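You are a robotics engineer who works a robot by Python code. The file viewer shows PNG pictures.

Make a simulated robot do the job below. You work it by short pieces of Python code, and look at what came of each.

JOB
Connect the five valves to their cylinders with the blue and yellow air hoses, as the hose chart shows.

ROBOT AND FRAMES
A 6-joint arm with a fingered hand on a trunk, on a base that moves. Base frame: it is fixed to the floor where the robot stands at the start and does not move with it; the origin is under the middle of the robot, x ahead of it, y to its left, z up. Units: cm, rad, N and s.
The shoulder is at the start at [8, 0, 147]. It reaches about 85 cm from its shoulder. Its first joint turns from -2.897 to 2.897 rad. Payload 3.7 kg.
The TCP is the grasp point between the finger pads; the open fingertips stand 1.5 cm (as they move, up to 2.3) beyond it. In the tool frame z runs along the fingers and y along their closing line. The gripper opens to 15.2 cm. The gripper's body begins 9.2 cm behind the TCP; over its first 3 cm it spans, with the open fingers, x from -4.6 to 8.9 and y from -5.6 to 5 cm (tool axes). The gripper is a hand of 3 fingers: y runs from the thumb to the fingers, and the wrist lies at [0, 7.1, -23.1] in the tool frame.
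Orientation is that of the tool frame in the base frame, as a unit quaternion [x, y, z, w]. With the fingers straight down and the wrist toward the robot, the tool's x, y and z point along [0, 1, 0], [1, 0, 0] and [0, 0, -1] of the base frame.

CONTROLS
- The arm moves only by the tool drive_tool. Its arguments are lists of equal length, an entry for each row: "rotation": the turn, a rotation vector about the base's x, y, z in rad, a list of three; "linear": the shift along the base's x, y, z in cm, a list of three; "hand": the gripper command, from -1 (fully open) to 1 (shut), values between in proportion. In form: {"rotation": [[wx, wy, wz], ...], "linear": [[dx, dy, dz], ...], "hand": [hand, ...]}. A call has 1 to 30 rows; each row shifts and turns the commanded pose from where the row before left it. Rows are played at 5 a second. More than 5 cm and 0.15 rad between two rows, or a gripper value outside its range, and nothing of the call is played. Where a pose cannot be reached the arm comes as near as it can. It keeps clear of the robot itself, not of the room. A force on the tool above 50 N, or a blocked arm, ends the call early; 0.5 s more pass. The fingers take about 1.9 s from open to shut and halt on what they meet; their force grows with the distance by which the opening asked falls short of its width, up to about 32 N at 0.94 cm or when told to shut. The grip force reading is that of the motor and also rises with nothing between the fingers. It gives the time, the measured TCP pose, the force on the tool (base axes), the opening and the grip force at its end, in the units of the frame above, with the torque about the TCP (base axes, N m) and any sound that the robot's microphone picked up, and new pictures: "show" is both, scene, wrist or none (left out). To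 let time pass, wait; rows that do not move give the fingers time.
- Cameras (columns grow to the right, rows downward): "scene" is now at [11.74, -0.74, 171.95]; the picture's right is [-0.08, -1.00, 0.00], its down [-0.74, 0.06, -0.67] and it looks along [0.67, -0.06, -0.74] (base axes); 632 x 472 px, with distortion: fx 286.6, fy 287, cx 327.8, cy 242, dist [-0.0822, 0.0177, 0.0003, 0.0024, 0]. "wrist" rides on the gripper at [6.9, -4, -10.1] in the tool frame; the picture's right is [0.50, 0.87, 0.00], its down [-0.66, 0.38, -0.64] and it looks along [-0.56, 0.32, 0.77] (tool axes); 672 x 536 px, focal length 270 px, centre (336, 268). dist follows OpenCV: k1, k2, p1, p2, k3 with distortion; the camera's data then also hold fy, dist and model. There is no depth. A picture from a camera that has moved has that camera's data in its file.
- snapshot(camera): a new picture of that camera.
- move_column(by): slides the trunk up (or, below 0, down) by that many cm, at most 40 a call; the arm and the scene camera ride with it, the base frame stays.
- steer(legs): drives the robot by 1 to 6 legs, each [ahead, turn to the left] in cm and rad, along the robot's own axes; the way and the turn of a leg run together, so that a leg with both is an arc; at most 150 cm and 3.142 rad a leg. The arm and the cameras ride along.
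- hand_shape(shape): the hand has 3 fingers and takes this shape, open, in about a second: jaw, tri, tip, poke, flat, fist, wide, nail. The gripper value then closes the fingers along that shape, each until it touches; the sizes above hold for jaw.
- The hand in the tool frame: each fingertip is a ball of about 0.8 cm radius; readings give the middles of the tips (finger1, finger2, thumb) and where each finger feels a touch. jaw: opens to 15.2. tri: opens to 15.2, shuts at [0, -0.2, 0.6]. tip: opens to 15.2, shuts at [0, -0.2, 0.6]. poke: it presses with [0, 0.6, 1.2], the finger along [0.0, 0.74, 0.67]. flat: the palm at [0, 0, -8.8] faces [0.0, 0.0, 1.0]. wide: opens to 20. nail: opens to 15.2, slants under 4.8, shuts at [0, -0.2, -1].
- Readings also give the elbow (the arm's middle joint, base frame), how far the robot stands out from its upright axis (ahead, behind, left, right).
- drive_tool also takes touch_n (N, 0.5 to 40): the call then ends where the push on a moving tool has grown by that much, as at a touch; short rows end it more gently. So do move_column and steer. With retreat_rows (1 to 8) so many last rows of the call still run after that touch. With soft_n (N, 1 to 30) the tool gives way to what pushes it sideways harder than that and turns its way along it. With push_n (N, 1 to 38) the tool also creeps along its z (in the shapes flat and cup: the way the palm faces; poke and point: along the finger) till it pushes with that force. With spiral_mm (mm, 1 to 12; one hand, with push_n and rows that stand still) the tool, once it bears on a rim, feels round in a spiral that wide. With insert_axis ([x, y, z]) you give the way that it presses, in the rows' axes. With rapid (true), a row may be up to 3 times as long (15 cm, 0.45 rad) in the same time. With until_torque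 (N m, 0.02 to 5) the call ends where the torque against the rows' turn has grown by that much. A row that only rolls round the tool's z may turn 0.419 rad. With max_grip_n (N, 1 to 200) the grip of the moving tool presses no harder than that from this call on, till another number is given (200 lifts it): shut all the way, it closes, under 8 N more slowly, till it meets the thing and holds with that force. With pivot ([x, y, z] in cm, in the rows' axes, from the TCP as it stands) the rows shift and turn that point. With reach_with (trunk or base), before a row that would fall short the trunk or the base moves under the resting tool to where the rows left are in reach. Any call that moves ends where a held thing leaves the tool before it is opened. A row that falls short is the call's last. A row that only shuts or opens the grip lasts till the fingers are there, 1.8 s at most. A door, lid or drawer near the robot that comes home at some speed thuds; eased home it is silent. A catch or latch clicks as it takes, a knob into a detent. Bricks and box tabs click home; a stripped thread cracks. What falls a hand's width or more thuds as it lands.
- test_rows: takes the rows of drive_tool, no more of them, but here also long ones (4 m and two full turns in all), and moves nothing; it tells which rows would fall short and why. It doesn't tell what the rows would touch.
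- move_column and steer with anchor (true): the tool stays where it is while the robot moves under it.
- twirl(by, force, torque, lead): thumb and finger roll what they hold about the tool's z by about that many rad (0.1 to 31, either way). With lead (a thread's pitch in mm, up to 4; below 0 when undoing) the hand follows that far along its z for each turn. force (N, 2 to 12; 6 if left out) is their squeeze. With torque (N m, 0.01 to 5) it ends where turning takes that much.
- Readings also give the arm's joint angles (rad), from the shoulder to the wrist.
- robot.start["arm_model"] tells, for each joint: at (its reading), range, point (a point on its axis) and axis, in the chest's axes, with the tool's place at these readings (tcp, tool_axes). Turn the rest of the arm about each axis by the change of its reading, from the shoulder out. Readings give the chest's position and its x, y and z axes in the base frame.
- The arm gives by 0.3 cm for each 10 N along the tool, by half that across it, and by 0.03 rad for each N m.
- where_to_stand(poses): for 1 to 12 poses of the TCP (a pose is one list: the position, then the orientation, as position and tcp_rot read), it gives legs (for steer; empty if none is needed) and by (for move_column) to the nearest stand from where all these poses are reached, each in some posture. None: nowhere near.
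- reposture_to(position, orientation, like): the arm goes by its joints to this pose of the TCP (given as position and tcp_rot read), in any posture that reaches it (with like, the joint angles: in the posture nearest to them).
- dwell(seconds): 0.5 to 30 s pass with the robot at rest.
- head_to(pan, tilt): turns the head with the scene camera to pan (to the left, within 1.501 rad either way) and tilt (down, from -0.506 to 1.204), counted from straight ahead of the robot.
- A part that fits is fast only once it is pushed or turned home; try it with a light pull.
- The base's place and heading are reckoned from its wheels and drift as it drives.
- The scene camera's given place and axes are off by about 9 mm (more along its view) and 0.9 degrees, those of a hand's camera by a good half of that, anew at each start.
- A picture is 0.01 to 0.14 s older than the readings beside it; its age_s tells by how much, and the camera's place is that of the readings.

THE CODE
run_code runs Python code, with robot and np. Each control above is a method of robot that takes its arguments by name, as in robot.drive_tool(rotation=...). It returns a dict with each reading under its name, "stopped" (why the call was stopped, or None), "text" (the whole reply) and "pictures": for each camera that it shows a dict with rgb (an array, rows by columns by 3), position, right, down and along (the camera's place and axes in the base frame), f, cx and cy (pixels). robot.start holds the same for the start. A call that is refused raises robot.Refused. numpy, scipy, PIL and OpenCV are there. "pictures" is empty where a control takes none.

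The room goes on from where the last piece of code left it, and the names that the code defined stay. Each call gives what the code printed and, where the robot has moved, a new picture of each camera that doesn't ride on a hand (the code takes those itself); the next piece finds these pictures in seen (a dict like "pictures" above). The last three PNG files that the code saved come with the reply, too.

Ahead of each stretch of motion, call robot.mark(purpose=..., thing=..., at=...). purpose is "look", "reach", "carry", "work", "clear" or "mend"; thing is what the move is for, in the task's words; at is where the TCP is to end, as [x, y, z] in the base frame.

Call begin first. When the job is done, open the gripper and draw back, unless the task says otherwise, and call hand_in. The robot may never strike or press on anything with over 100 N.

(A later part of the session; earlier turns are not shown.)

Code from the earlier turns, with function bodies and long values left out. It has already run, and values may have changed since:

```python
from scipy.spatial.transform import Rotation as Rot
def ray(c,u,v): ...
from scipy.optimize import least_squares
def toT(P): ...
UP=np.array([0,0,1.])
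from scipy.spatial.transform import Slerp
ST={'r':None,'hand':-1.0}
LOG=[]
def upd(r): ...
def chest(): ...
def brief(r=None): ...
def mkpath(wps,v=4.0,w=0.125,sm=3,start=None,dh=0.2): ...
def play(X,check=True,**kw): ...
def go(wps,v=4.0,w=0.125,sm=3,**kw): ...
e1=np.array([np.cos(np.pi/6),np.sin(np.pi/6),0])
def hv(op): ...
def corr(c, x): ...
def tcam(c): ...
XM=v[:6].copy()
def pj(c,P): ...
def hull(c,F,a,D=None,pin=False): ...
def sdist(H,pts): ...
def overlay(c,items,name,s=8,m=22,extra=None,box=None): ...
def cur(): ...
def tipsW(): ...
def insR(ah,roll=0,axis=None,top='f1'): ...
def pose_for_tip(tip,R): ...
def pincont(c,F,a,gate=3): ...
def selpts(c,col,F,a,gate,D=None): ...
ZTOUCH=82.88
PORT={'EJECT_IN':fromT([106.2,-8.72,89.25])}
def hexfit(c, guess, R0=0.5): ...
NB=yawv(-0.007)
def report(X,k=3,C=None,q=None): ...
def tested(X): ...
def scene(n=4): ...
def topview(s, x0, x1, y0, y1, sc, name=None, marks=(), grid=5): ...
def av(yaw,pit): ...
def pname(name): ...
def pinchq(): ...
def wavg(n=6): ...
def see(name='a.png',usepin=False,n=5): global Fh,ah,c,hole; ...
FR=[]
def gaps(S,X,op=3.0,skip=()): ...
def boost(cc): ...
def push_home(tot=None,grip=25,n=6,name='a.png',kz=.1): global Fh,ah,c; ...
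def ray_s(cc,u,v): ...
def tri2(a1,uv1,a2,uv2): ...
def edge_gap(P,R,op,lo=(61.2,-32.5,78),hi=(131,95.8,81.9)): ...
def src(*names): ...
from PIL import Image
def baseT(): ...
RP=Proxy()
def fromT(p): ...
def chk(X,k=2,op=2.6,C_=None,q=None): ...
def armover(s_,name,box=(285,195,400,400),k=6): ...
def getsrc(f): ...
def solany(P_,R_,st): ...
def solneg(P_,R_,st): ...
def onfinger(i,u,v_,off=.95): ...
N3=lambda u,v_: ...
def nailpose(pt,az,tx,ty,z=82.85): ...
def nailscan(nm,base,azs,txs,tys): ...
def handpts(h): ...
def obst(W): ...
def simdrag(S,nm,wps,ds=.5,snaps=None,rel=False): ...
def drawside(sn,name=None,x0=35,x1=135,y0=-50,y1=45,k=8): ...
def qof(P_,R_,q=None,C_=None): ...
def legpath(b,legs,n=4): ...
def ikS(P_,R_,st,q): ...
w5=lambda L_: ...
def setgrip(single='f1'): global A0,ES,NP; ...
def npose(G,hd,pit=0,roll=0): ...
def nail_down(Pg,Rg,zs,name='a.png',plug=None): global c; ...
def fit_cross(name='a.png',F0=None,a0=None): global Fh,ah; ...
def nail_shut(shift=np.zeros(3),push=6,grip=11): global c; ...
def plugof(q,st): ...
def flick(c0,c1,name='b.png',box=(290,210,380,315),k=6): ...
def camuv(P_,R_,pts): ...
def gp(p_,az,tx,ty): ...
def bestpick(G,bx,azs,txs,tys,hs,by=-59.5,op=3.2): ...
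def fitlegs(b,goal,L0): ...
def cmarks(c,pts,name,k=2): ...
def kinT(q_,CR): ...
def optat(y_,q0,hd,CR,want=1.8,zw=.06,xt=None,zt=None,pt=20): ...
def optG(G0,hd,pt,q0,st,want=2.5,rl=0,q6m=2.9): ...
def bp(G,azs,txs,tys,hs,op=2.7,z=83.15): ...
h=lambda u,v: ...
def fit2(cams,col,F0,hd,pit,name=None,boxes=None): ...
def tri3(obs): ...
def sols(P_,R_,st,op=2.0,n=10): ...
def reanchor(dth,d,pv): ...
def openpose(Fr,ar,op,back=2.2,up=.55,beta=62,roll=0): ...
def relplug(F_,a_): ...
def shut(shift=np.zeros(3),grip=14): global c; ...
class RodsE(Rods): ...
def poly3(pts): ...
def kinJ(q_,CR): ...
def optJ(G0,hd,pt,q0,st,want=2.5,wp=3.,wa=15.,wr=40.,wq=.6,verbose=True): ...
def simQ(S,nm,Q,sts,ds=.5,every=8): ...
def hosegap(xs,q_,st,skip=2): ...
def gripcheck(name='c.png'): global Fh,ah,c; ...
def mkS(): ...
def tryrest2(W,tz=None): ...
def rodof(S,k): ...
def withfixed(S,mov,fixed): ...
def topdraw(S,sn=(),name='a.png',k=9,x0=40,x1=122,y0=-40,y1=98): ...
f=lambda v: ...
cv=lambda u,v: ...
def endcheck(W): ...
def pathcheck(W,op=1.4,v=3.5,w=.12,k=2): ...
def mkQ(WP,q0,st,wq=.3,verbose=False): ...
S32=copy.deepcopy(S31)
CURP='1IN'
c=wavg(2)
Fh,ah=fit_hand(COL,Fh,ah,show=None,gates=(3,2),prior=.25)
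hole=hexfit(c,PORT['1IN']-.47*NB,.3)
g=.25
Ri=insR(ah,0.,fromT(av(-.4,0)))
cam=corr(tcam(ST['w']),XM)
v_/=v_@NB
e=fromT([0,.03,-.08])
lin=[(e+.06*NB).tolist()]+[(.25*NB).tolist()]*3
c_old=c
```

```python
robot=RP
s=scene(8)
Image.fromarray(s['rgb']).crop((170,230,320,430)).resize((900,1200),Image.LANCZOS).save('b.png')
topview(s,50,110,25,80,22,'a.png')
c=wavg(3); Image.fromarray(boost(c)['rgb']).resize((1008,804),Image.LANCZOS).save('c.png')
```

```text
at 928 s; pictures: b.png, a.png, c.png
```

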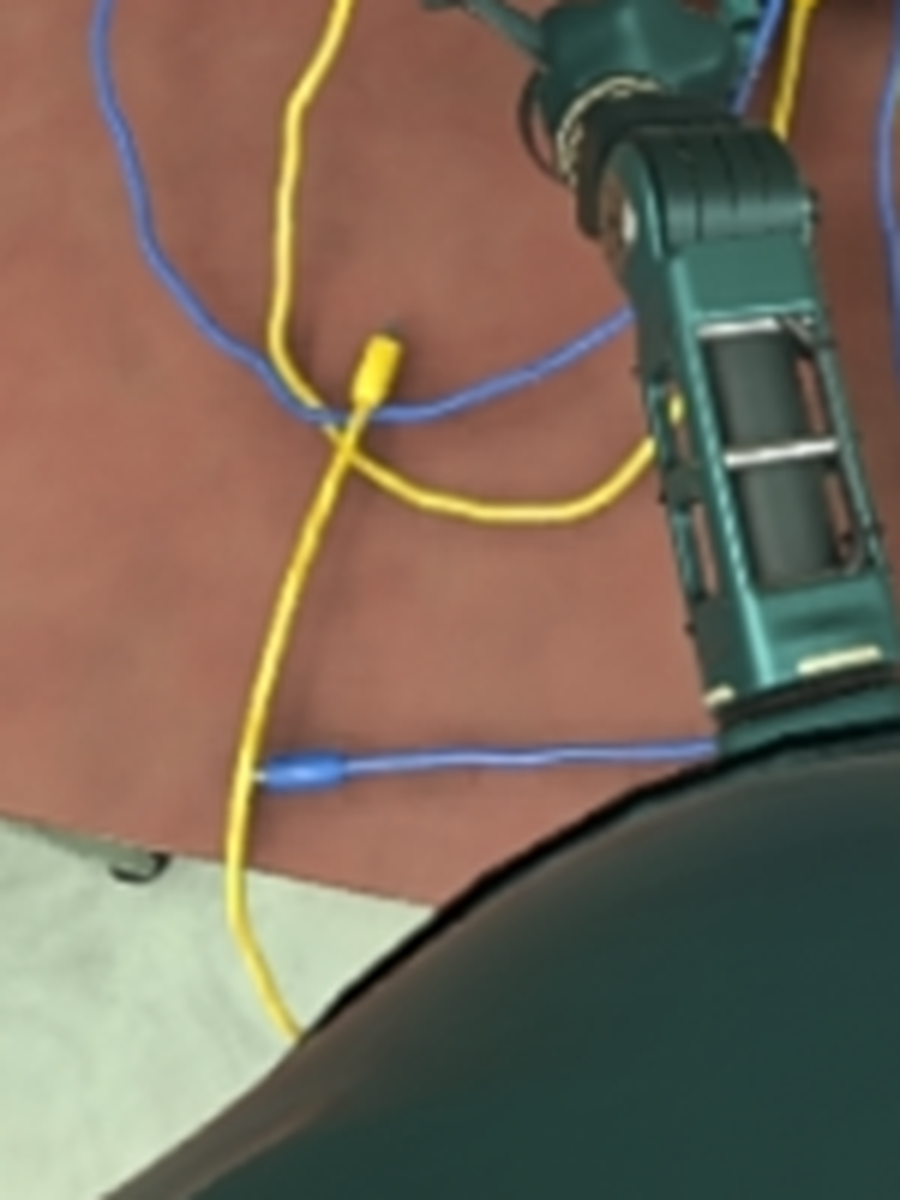

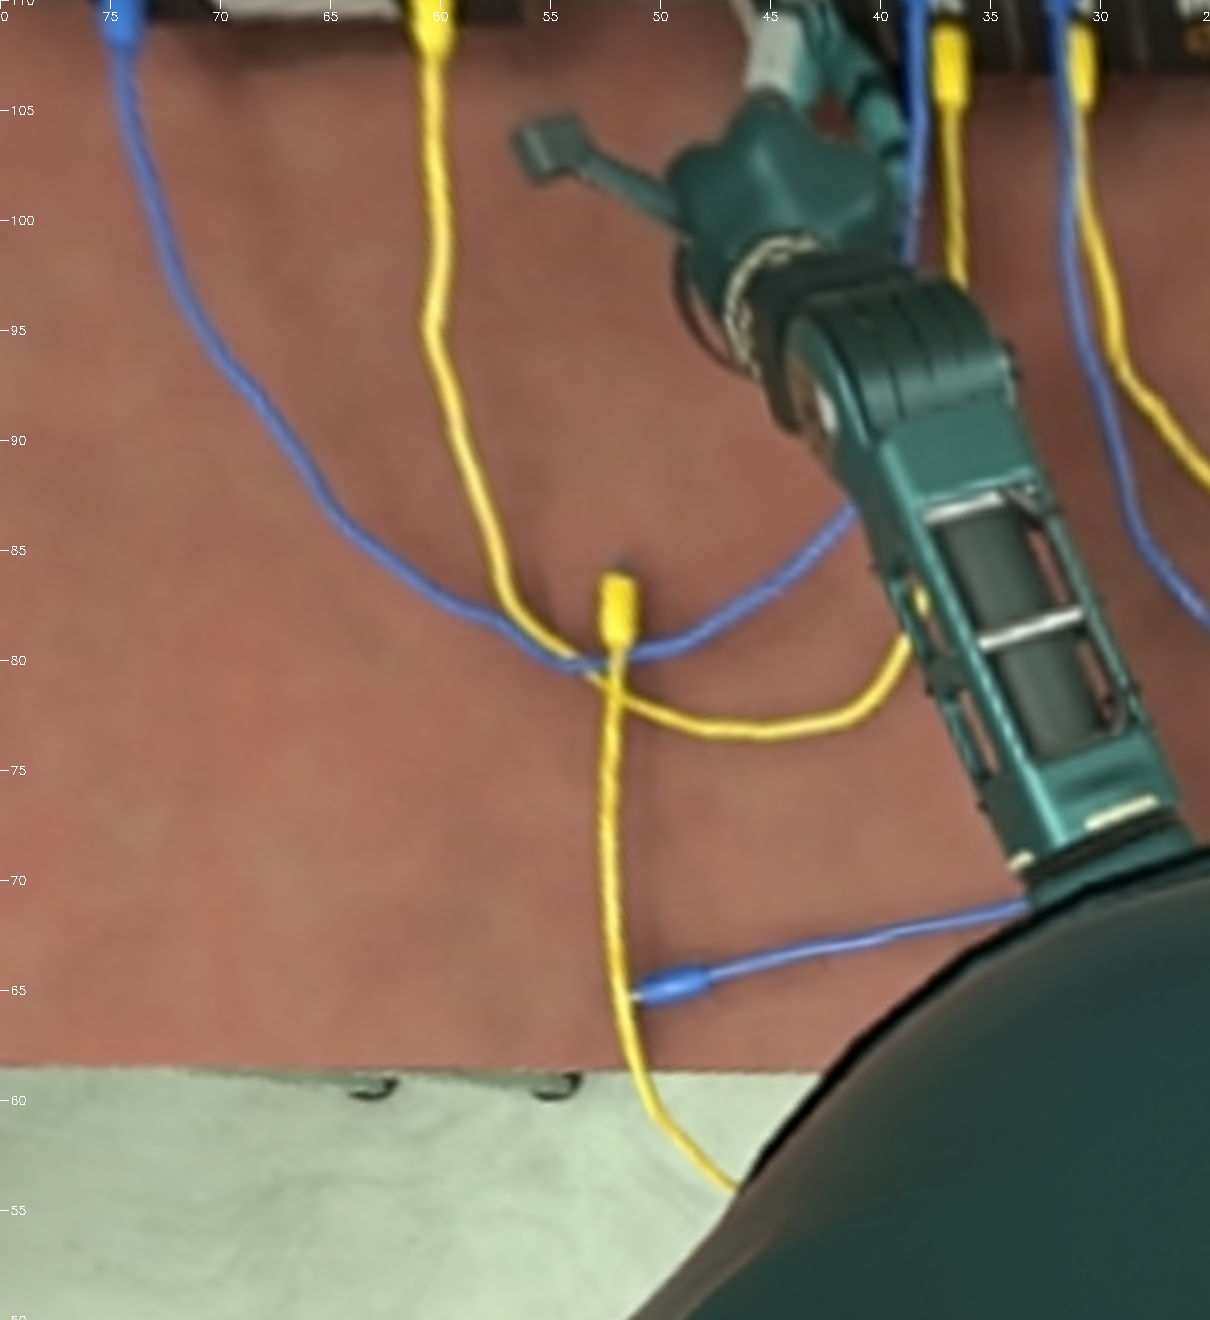

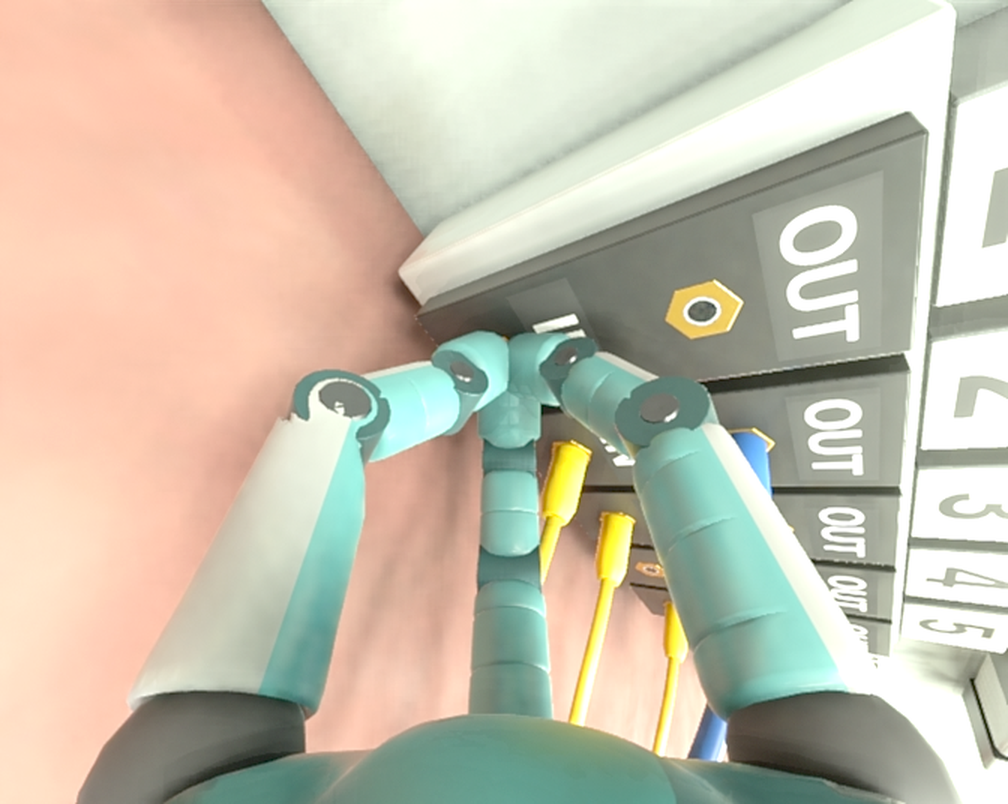

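```python
robot=RP
s_old=s; s=scene(8)
Image.fromarray(np.hstack([np.array(Image.fromarray(x['rgb']).crop((215,270,255,320)).resize((640,800),Image.BICUBIC)) for x in (s_old,s)])).save('b.png')
st=[*baseT(),chest()[0][2]]
for b in (45,55,62):
    for ro in (0,):
        Pg,Rg=openpose(fromT([83.1,51.2,84.2]),fromT(av(0,3)),2.6,back=2.0,up=1.0,beta=b,roll=ro)
        print(b,toT(Pg).round(1),edge_gap(Pg,Rg,2.6),sols(Pg,Rg,st),sols(Pg+7*UP,Rg,st))
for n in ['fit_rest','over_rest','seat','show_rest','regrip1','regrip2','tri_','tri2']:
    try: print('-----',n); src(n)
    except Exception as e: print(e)
```

```text
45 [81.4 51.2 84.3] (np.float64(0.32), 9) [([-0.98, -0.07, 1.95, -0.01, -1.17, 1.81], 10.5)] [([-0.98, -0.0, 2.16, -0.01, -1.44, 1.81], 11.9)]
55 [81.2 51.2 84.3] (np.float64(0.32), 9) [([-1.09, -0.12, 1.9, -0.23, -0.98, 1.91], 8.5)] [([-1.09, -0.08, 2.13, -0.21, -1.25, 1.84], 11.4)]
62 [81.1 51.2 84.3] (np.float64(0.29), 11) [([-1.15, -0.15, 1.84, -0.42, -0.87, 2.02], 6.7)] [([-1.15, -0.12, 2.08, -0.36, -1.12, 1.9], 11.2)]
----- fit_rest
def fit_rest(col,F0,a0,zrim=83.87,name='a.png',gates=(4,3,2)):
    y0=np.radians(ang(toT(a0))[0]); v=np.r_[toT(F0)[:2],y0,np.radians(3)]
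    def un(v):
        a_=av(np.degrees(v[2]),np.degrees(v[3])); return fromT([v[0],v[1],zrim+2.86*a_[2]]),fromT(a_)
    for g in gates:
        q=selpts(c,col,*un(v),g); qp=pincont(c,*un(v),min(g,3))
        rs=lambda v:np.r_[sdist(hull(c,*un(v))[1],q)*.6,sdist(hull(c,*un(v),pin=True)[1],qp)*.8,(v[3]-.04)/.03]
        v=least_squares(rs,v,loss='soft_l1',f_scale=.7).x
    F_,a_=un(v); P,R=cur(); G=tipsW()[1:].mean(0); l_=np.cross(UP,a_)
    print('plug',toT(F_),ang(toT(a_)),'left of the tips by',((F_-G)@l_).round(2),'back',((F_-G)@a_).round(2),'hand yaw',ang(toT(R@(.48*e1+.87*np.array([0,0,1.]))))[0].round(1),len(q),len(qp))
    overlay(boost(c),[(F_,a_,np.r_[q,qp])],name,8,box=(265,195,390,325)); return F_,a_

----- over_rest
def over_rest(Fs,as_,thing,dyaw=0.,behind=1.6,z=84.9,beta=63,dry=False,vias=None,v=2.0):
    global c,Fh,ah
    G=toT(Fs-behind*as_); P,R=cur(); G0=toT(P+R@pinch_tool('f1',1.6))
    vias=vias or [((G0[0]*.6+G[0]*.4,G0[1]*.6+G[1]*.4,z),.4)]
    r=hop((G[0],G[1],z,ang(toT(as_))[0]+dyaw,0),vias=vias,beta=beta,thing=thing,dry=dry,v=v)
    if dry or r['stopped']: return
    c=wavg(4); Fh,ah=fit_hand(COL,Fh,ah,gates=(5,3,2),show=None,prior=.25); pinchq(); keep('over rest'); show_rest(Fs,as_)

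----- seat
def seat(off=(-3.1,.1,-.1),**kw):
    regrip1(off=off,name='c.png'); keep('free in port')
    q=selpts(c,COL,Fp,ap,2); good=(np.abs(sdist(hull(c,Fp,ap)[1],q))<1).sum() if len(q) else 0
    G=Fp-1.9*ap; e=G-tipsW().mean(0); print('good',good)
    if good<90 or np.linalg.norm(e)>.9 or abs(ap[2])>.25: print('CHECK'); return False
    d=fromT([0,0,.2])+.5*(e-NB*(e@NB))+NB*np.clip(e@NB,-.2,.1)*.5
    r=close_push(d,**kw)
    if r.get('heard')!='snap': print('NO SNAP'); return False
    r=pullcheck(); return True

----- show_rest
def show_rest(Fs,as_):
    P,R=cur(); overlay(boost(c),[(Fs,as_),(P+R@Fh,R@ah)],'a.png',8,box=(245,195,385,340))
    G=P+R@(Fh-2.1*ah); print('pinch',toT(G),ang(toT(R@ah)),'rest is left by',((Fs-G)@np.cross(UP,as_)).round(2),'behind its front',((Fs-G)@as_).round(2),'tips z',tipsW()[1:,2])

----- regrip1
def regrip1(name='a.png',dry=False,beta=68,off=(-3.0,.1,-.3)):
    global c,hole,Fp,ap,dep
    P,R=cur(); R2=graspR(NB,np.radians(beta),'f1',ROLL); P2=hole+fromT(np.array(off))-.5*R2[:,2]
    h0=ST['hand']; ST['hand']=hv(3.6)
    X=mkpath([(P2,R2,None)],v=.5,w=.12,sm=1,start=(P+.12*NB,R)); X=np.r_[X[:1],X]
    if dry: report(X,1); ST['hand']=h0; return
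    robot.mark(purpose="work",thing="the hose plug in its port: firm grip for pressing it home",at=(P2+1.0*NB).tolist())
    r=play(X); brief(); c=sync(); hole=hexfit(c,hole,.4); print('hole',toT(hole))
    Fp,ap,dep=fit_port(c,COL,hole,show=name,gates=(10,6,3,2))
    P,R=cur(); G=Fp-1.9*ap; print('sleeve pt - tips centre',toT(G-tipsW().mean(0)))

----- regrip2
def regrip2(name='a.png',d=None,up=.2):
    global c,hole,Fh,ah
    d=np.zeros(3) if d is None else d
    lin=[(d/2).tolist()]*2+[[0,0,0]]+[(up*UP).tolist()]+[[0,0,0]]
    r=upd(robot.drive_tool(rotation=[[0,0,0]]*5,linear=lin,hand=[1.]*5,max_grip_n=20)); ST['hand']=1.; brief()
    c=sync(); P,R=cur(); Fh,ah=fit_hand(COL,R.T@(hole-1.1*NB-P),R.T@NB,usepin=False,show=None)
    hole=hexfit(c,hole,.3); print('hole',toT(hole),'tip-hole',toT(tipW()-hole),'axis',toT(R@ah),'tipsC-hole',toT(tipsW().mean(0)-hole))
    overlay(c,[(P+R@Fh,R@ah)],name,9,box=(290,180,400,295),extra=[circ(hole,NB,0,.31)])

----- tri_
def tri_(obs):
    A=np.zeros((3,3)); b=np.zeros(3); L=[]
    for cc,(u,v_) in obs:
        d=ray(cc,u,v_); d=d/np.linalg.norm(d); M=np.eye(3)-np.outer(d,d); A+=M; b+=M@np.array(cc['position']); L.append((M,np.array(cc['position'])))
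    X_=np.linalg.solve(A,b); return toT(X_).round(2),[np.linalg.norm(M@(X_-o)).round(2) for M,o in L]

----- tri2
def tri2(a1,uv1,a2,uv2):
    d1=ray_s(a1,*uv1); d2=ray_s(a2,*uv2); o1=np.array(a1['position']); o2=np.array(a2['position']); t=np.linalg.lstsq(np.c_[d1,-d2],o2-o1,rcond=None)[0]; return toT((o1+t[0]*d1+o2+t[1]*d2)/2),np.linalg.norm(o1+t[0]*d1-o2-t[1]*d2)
at 928 s; pictures: b.png
```

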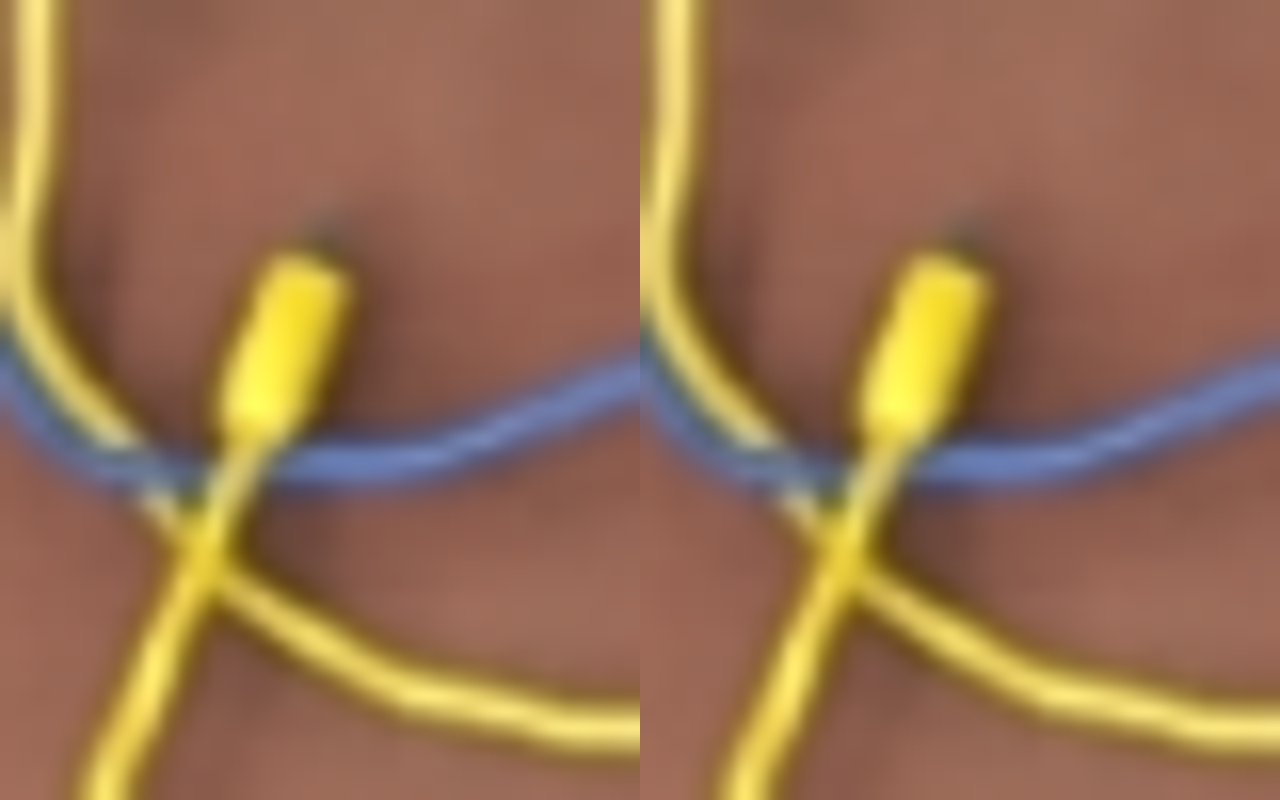

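```python
robot=RP
P,R=cur(); ST['hand']=1.
F0=fromT([83.6,51.6,83.0]); a0=fromT(av(0,-20))
Pg,Rg=openpose(F0,a0,2.6,back=2.0,up=1.0,beta=60)
sl=Slerp([0,1],Rot.from_matrix([R,Rg]))
X=mkpath([(P-1.8*NB+.8*UP,R,hv(.8),1.0),(fromT([99,43.5,92.5]),sl(.15).as_matrix(),hv(2.6),2.2),(fromT([90,48,94]),sl(.6).as_matrix(),hv(2.6),3.),(Pg+5*UP,Rg,hv(2.6),2.5)],w=.12)
report(X,2); print(gaps(S32,X,2.6,skip=('Ya','E0','E1')))
tested(X)
robot.mark(purpose="mend",thing="the slipped yellow plug for valve 1 IN",at=Pg.tolist())
r=play(X); brief(); c=wavg(3); s=scene(3)
overlay(boost(c),[(F0,a0)],'a.png',4,box=(150,130,450,400))
Image.fromarray(s['rgb']).crop((130,150,400,420)).resize((1080,1080),Image.LANCZOS).save('b.png')
```

```text
[[ -0.38   0.14   1.57   0.38  -0.82   0.96   0.   104.31  42.17  86.95   0.24   3.31]
 [ -0.39   0.12   1.61   0.36  -0.84   0.98   0.   103.45  42.17  87.33   1.03   3.66]
 [ -0.43   0.08   1.75   0.31  -0.94   1.08   0.   101.41  42.6   89.26   2.86   5.45]
 [ -0.49   0.07   1.92   0.24  -1.13   1.22   0.    98.6   43.75  92.07   5.37   8.11]
 [ -0.6    0.07   2.05   0.18  -1.32   1.41   0.    94.05  45.97  93.32   9.7    9.31]
 [ -0.72   0.08   2.12   0.14  -1.46   1.57   0.    89.43  48.22  93.23  14.18   9.24]
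 [ -0.82   0.06   2.11   0.13  -1.49   1.69   0.    85.56  49.96  91.23  17.94   7.26]
 [ -0.89   0.05   2.09   0.13  -1.49   1.79   0.    82.44  51.33  89.28  20.86   5.34]
 [ -0.91   0.05   2.08   0.13  -1.49   1.81   0.    81.82  51.6   88.89  21.44   4.96]]
[-0.2 -0.3 -0.6 -0.7 -0.2  0.1  1.3  3.   4.4  5.5  5.9  5.7  5.   4.   3.3  3. ]
t 931.9 stop None P [91.697, 31.46, 88.82] F [0.3, -0.1, 0.5] w 2.67 ff 0.1 q [-0.897, 0.047, 0.0, 2.08, 0.131, -1.484, 1.798] chest z 131.95
   fingertips [[1.72, 0.98, 0.64], [-1.81, 0.97, 0.69], [-0.06, -2.08, 0.63]]
   joints allow a turn about the tool's z of [0.873, -0.698]
at 932 s; pictures: scene, a.png, b.png
```

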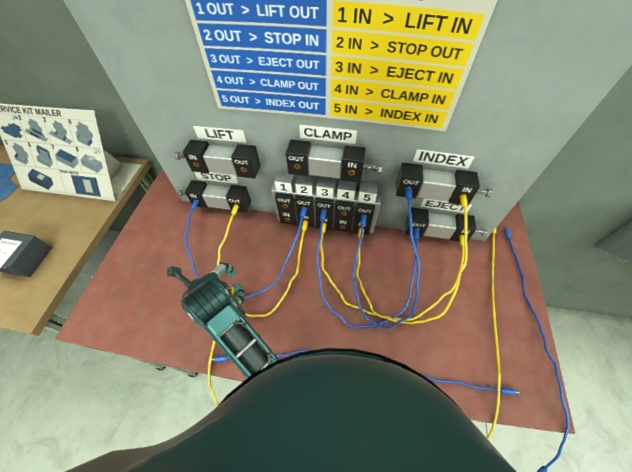

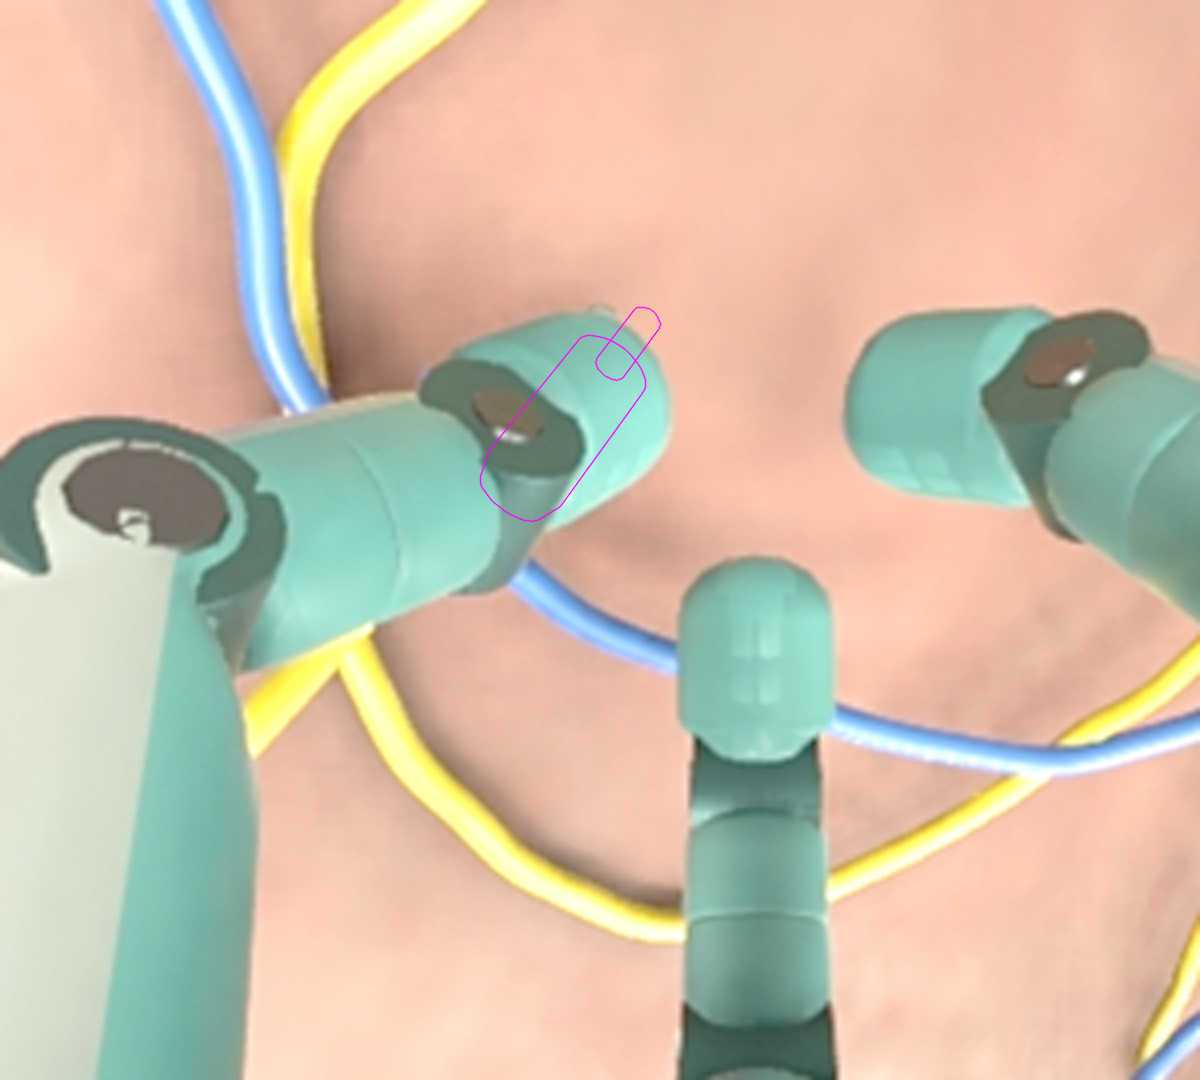

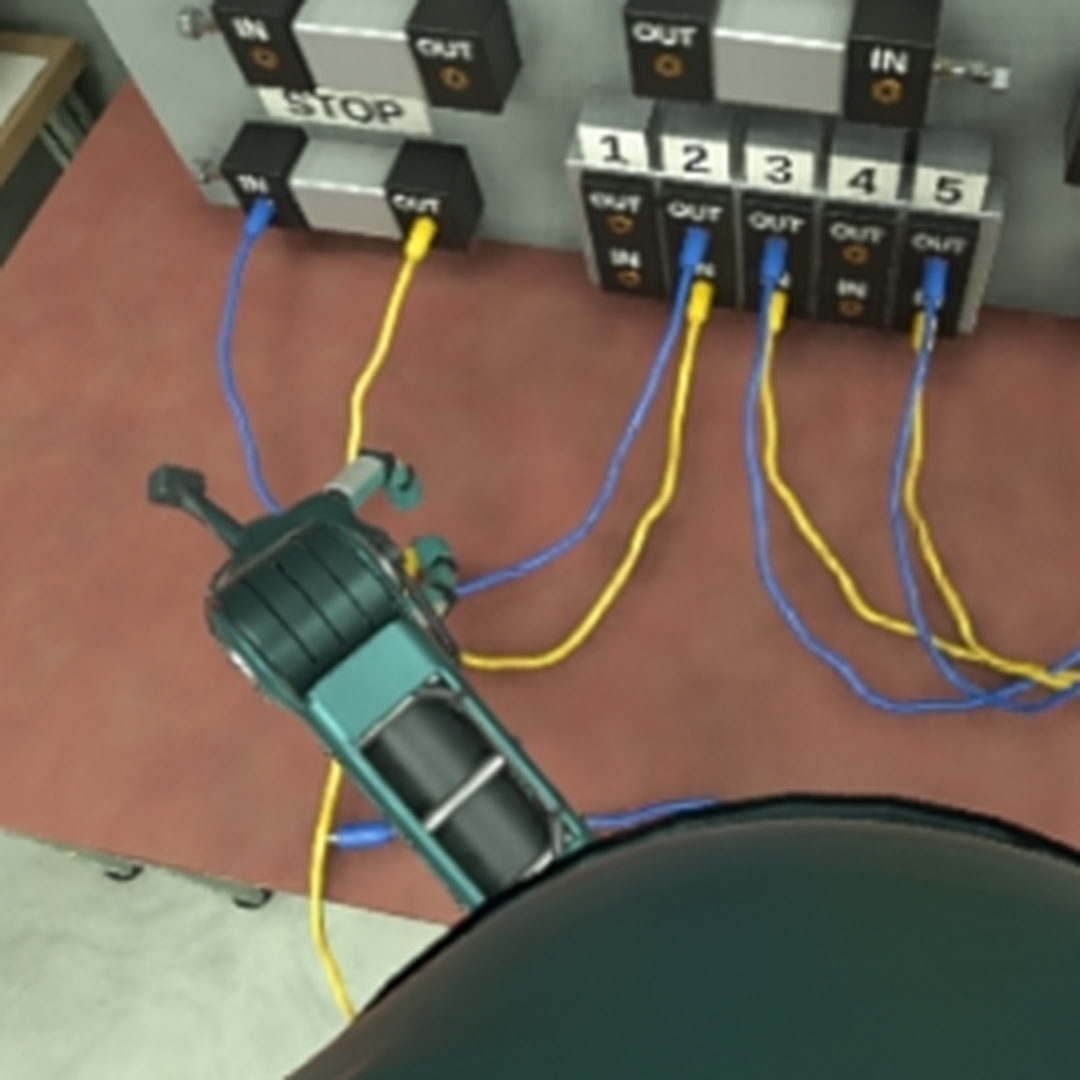

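```python
robot=RP
c1=c
Image.fromarray(c['rgb']).crop((270,185,330,235)).resize((960,800),Image.BICUBIC).save('a.png')
print(tri2(s_old,(235.1,283.6),c,(299.5,209)) if False else '')
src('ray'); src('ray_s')
for z in (82.2,82.6,83,84):
    d=ray_s(s_old,235.0,283.6); o=np.array(s_old['position']); p1_=o+d*(z-o[2])/d[2]
    d=ray(c,299.0,209.5); o=np.array(c['position']); p2_=o+d*(z-o[2])/d[2]; print(z,toT(p1_).round(2),toT(p2_).round(2))
```

```text
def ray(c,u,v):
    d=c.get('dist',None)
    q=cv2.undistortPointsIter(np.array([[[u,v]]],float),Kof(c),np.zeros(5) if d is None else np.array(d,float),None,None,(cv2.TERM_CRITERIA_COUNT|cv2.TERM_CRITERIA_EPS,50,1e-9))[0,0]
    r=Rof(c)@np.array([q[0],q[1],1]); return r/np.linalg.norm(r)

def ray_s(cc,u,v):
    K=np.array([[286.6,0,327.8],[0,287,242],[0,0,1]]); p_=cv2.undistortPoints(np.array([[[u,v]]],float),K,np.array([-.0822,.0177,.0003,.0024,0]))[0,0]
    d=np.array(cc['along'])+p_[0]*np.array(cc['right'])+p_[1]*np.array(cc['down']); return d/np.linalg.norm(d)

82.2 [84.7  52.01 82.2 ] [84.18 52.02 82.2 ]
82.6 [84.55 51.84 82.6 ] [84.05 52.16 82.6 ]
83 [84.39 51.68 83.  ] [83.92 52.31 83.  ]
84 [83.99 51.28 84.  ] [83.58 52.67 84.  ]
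at 932 s; pictures: a.png
```

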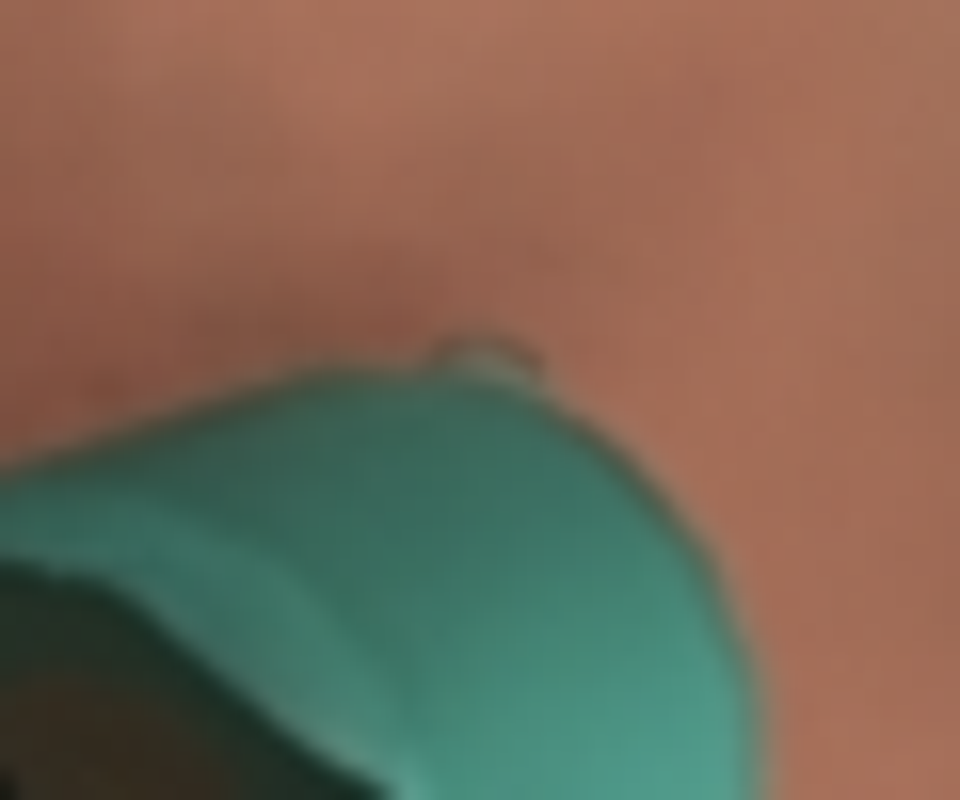

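```python
robot=RP
F0=fromT([83.0,52.0,82.65]); a0=fromT(av(0,-20))
Pg,Rg=openpose(F0,a0,3.0,back=1.6,up=1.0,beta=57)
r=go([(Pg+1.9*UP,Rg,hv(3.0))],v=1.2,sm=2); brief(); c=wavg(4); c2=c
overlay(boost(c),[(F0,a0)],'a.png',6,box=(230,170,410,350)); print(toT(tipsW()))
```

```text
t 933.2 stop None P [91.384, 31.918, 85.35] F [-0.1, 0.1, -0.2] w 3.06 ff 0.0 q [-0.881, 0.038, 0.0, 1.974, 0.182, -1.396, 1.798] chest z 131.95
   fingertips [[2.03, 1.22, 0.63], [-1.93, 1.18, 0.61], [-0.07, -2.26, 0.63]]
   joints allow a turn about the tool's z of [0.873, -0.873]
[[84.04 51.87 86.28]
 [81.27 49.94 84.21]
 [81.2  53.85 84.15]]
at 933 s; pictures: scene, a.png
```

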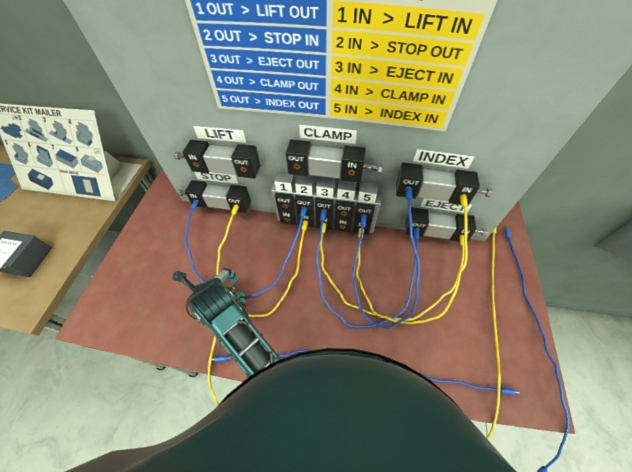

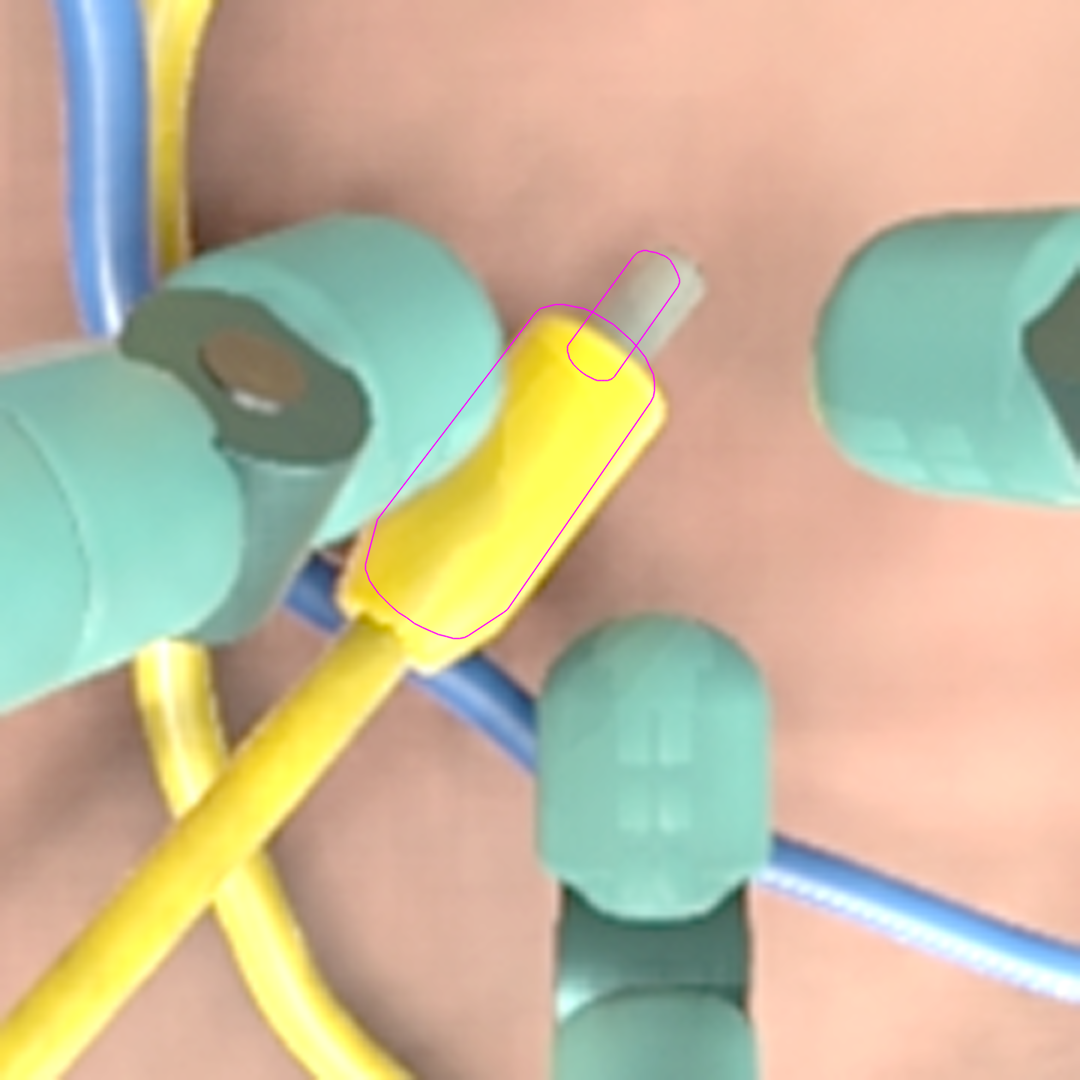

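```python
robot=RP
def fit_full(c,col,F0,hd,pit,extra=None,gates=(6,4,3,2),name='a.png',box=(230,170,410,350),k=6):
    v=np.r_[F0,np.radians([hd,pit])]; un=lambda v:(fromT(v[:3]),fromT(av(*np.degrees(v[3:]))))
    for g in gates:
        q=selpts(c,col,*un(v),g); qp=pincont(c,*un(v),min(g,3))
        def rs(v):
            o=[sdist(hull(c,*un(v))[1],q)*.7]
            if len(qp): o.append(sdist(hull(c,*un(v),pin=True)[1],qp)*.7)
            if extra: o.append(extra(v))
            return np.concatenate(o)
        o=least_squares(rs,v,loss='soft_l1',f_scale=.6); v=o.x
    print(v[:3].round(2),np.degrees(v[3:]).round(1),len(q),len(qp),'rms',np.sqrt((o.fun**2).mean()).round(2),'tip',(v[:3]+1.3*av(*np.degrees(v[3:]))).round(2))
    if name: overlay(boost(c),[(*un(v),np.r_[q,qp] if len(qp) else q)],name,k,box=box)
    return un(v)
for sg in (1.,.1):
    ex_=lambda v:np.r_[(pj(c1,fromT(v[:3]+1.3*av(*np.degrees(v[3:]))))[0]-[299.3,209.3])*.7,v[3]/.05,((v[:3]+1.3*av(*np.degrees(v[3:])))[2]-82.17)/sg]
    F1,a1=fit_full(c2,'Y',[83,51.9,82.8],0,-24,extra=ex_); relplug(F1,a1)
for u,v_ in ((310,590),(490,705),(800,860),(1060,975),(110,300)):
    o=np.array(c2['position']); d=ray(c2,230+u/6-.5,170+v_/6-.5); print([toT(o+d*(z-o[2])/d[2]).round(1).tolist() for z in (82.25,82.9)])
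for u,v_ in ((200,835),(10,1060)):
    o=np.array(c2['position']); d=ray(c2,230+u/6-.5,170+v_/6-.5); print('Ya',[toT(o+d*(z-o[2])/d[2]).round(1).tolist() for z in (84,85,86)])
```

```text
[82.72 52.27 83.46] [  2.2 -11.4] 108 41 rms 0.39 tip [83.99 52.32 83.2 ]
left 0.3 up -0.43 back 1.61 beta 48.4 skew 2.1
[82.72 52.26 83.45] [  2.1 -11.5] 105 39 rms 0.93 tip [83.99 52.31 83.19]
left 0.29 up -0.43 back 1.61 beta 48.5 skew 2.0
[[79.8, 52.1, 82.2], [79.7, 52.4, 82.9]]
[[80.3, 49.9, 82.2], [80.2, 50.3, 82.9]]
[[81.8, 45.5, 82.2], [81.6, 46.1, 82.9]]
[[83.6, 40.6, 82.2], [83.3, 41.5, 82.9]]
[[80.2, 55.0, 82.2], [80.1, 55.2, 82.9]]
Ya [[77.8, 52.0, 84.0], [77.9, 52.6, 85.0], [78.0, 53.1, 86.0]]
Ya [[75.7, 51.8, 84.0], [76.0, 52.3, 85.0], [76.3, 52.9, 86.0]]
at 933 s; pictures: a.png
```

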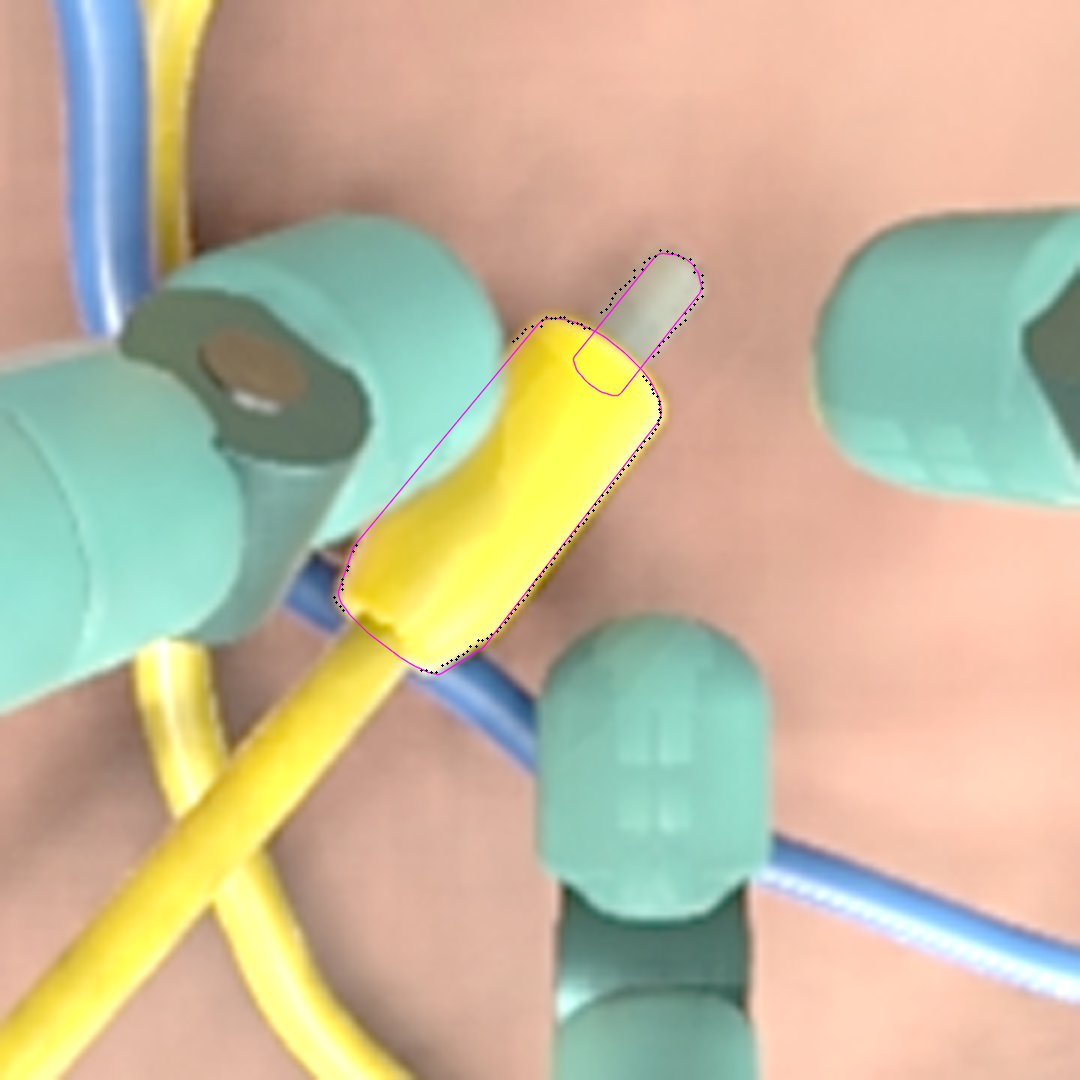

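```python
robot=RP
robot=RP
for i,f_ in enumerate(FR):
    if f_['lbl'] in ('in','home','free in port','tripod','picked') or 'port' in f_['lbl']:
        P_,R_=f_['pose']; r_=f_['r']; tip=P_+R_@(f_['Fh']+1.3*f_['ah']); t=np.array(r_['fingertips']); ah_=f_['ah']; u=e1-ah_*(e1@ah_); u/=np.linalg.norm(u)
        print(i,f_['lbl'],r_['time'],'tip-hole',toT(tip-f_['hole']).round(2) if f_['lbl'] in('in','home','free in port') else '', 'F',toT(np.array(r_.get('mean force',r_['force']))).round(1),'ff',r_['finger_force'],'beta',round(90-np.degrees(np.arctan2(ah_@e1,ah_[2]))),'off',((f_['Fh']-t[1:].mean(0))@u).round(2),'back',((f_['Fh']-t)@ah_).round(1),'top',np.hypot(*t[0,:2]).round(2),r_.get('heard'))
print(LOG[0].keys(),ZTOUCH)
```

```text
2 free in port 173.8 tip-hole [-0.03 -0.05 -0.22] F [-0.2 -0.5  0. ] ff 0.1 beta 54 off 0.18 back [0.  2.3 2.5] top 2.63 None
3 picked 188.0 tip-hole  F [ 1.9 -1.1 12.7] ff 7.8 beta 56 off -0.43 back [1.9 2.3 2.1] top 0.41 None
9 in 197.6 tip-hole [0.22 0.03 0.04] F [-2.7  0.3  0. ] ff 7.3 beta 57 off -0.28 back [1.5 2.1 2.2] top 0.82 None
10 free in port 199.8 tip-hole [ 0.06 -0.04 -0.43] F [-0.3 -0.9  0.7] ff 0.1 beta 57 off 0.23 back [0.2 2.4 2.4] top 2.61 None
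11 picked 214.8 tip-hole  F [0.7 0.7 7. ] ff 8.2 beta 57 off -0.12 back [1.4 1.9 1.9] top 0.58 None
21 picked 248.9 tip-hole  F [-2.1  1.4 10.2] ff 8.1 beta 55 off -0.09 back [1.6 2.1 2.2] top 0.65 None
24 tripod 256.8 tip-hole  F [ 0.2 -0.2  0.3] ff 9.7 beta 69 off 0.53 back [1.3 1.8 2. ] top 1.16 None
28 in 264.1 tip-hole [ 0.32  0.   -0.05] F [-4.4 -0.   0. ] ff 13.6 beta 72 off 0.53 back [1.4 1.9 2. ] top 1.16 None
29 home 266.3 tip-hole [ 1.16  0.02 -0.01] F [-19.    0.9  -0.5] ff 25.2 beta 75 off 0.51 back [1.5 1.7 1.9] top 1.05 snap
30 picked 276.2 tip-hole  F [-0.7  0.9  9.5] ff 8.3 beta 56 off -0.12 back [1.4 1.8 2. ] top 0.68 None
32 tripod 280.3 tip-hole  F [-0.2  0.5  1.3] ff 9.6 beta 43 off -0.0 back [-0.5  1.1  0.8] top 1.4 None
33 tripod 284.1 tip-hole  F [ 0.1 -0.   0.7] ff 12.3 beta 68 off 0.63 back [1.7 2.2 2.6] top 1.27 None
37 in 292.1 tip-hole [ 0.28  0.01 -0.03] F [-3.3  0.6  0.8] ff 13.9 beta 70 off 0.46 back [1.6 2.3 2.2] top 1.24 None
38 home 294.3 tip-hole [ 1.19  0.03 -0.13] F [-18.5   0.1  -2.4] ff 25.3 beta 76 off 0.51 back [1.7 2.  2. ] top 0.99 snap
39 picked 304.0 tip-hole  F [-1.1 -0.2 10.3] ff 7.7 beta 55 off -0.35 back [1.4 1.9 2. ] top 0.59 None
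41 tripod 307.8 tip-hole  F [ 0.5 -1.3  4.6] ff 10.6 beta 62 off 0.33 back [1.4 2.  2.1] top 1.04 None
46 in 316.9 tip-hole [ 0.54 -0.03 -0.01] F [-4.7  0.4  1.5] ff 13.8 beta 66 off 0.19 back [1.7 2.  2.1] top 0.65 None
47 home 319.1 tip-hole [ 1.28 -0.03  0.04] F [-15.3  -1.1   5. ] ff 24.7 beta 67 off -0.08 back [1.8 1.8 2. ] top 0.6 snap
48 picked 329.2 tip-hole  F [-2.2 -0.7 10.5] ff 7.8 beta 55 off -0.33 back [1.3 1.9 1.9] top 0.76 None
50 tripod 333.5 tip-hole  F [-0.6 -1.1  3.8] ff 0.1 beta 59 off -0.09 back [1.8 3.  2.4] top 0.72 None
51 picked 348.1 tip-hole  F [ 0.3 -1.5  9.6] ff 7.7 beta 49 off -0.4 back [1.2 2.  2.2] top 0.83 None
53 tripod 353.0 tip-hole  F [ 0.1 -1.4  6.8] ff 13.9 beta 63 off 0.16 back [1.5 2.  2.3] top 0.82 None
54 tripod 356.4 tip-hole  F [ 0.3 -0.3  2.2] ff 14.0 beta 63 off 0.02 back [1.  1.9 2.2] top 1.42 None
55 tripod 358.6 tip-hole  F [-0.2 -0.1 -0.2] ff 3.3 beta 71 off 0.77 back [1.5 2.2 2.2] top 1.68 None
56 picked 368.6 tip-hole  F [-1.  -1.7 12.2] ff 8.4 beta 49 off -0.34 back [1.1 1.9 1.8] top 0.8 None
58 tripod 375.5 tip-hole  F [-0.3  0.2  0.9] ff 10.1 beta 69 off 0.42 back [0.9 1.6 1.7] top 1.27 None
61 in 383.3 tip-hole [0.51 0.02 0.1 ] F [-3.3 -0.7  1.1] ff 13.9 beta 71 off 0.48 back [0.9 1.5 1.6] top 1.21 None
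62 home 385.2 tip-hole [1.25 0.04 0.07] F [-20.    0.    3.5] ff 24.7 beta 75 off 0.45 back [1.  1.4 1.5] top 1.04 snap
63 picked 411.3 tip-hole  F [-2.  -0.4  9.2] ff 8.1 beta 49 off -0.22 back [1.2 1.9 2.1] top 0.78 None
64 tripod 421.5 tip-hole  F [0.1 0.2 0.1] ff 10.3 beta 59 off 0.2 back [0.9 1.6 1.7] top 1.04 None
67 in 430.1 tip-hole [-0.02  0.06  0.09] F [-4.6  0.8  1.7] ff 14.0 beta 66 off 0.28 back [1.1 1.5 1.7] top 1.04 None
68 home 433.7 tip-hole [1.12 0.05 0.23] F [-19.2  -1.7   3.9] ff 24.9 beta 67 off 0.27 back [1.1 1.3 1.6] top 0.9 snap
69 picked 445.3 tip-hole  F [-1.8 -0.6  8.2] ff 7.6 beta 50 off -0.32 back [1.4 2.1 2.2] top 0.68 None
70 tripod 452.5 tip-hole  F [ 0.  -0.1 -0. ] ff 14.5 beta 68 off 0.61 back [1.1 1.8 1.9] top 1.31 None
73 in 465.7 tip-hole [ 0.51  0.01 -0.06] F [-3.6  1.1 -0.7] ff 14.0 beta 78 off 0.6 back [1.3 1.7 1.7] top 1.28 None
74 home 467.8 tip-hole [ 1.37  0.04 -0.24] F [-17.3  -0.7   1.8] ff 25.7 beta 80 off 0.56 back [1.5 1.7 1.6] top 1.24 snap
75 picked 478.4 tip-hole  F [0.3 0.7 3.6] ff 8.3 beta 52 off -0.22 back [1.3 2.  2. ] top 0.7 None
77 tripod 488.5 tip-hole  F [-0.4  0.2  1.4] ff 10.3 beta 74 off 0.66 back [0.9 1.4 1.5] top 1.27 None
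80 in 503.1 tip-hole [0.18 0.07 0.08] F [-6.2  2.3  2.3] ff 13.8 beta 74 off 0.53 back [1.  1.4 1.5] top 1.16 None
81 home 506.3 tip-hole [1.2  0.25 0.39] F [-19.4   0.7   1.3] ff 25.5 beta 72 off 0.52 back [1.  1.5 1.4] top 1.04 snap
82 picked 521.7 tip-hole  F [-0.3  1.4 10.7] ff 7.5 beta 51 off -0.17 back [1.1 1.9 2. ] top 0.97 None
84 tripod 528.7 tip-hole  F [-0.2  1.   3.3] ff 14.1 beta 70 off 0.55 back [1.1 1.5 1.9] top 1.3 None
87 in 539.5 tip-hole [0.43 0.06 0.15] F [-4.4 -1.   2. ] ff 14.0 beta 69 off 0.52 back [1.1 1.5 1.8] top 1.14 None
88 home 541.4 tip-hole [1.17 0.02 0.06] F [-18.   -2.2   1.2] ff 24.7 beta 71 off 0.42 back [1.2 1.6 1.7] top 1.08 snap
89 tripod 865.8 tip-hole  F [-0.1  0.  -0.2] ff 9.7 beta 67 off 0.22 back [1.4 1.8 1.8] top 0.8 None
91 home 926.4 tip-hole [ 1.09  0.1  -0.81] F [-7.4 -1.5  0.6] ff 11.3 beta 66 off -1.03 back [0.5 0.8 0.9] top 0.64 None
dict_keys(['stopped', 'text', 'time', 'position', 'tcp_rot', 'force', 'torque', 'grip_width', 'finger_force', 'shape', 'fingertips', 'joint angles', 'elbow', 'trunk travel left (down, up)', 'robot x, y, heading', 'stands out', 'chest position', 'chest axes', 'head pan, tilt']) 82.88
at 933 s; pictures: none, as the robot has not moved
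```

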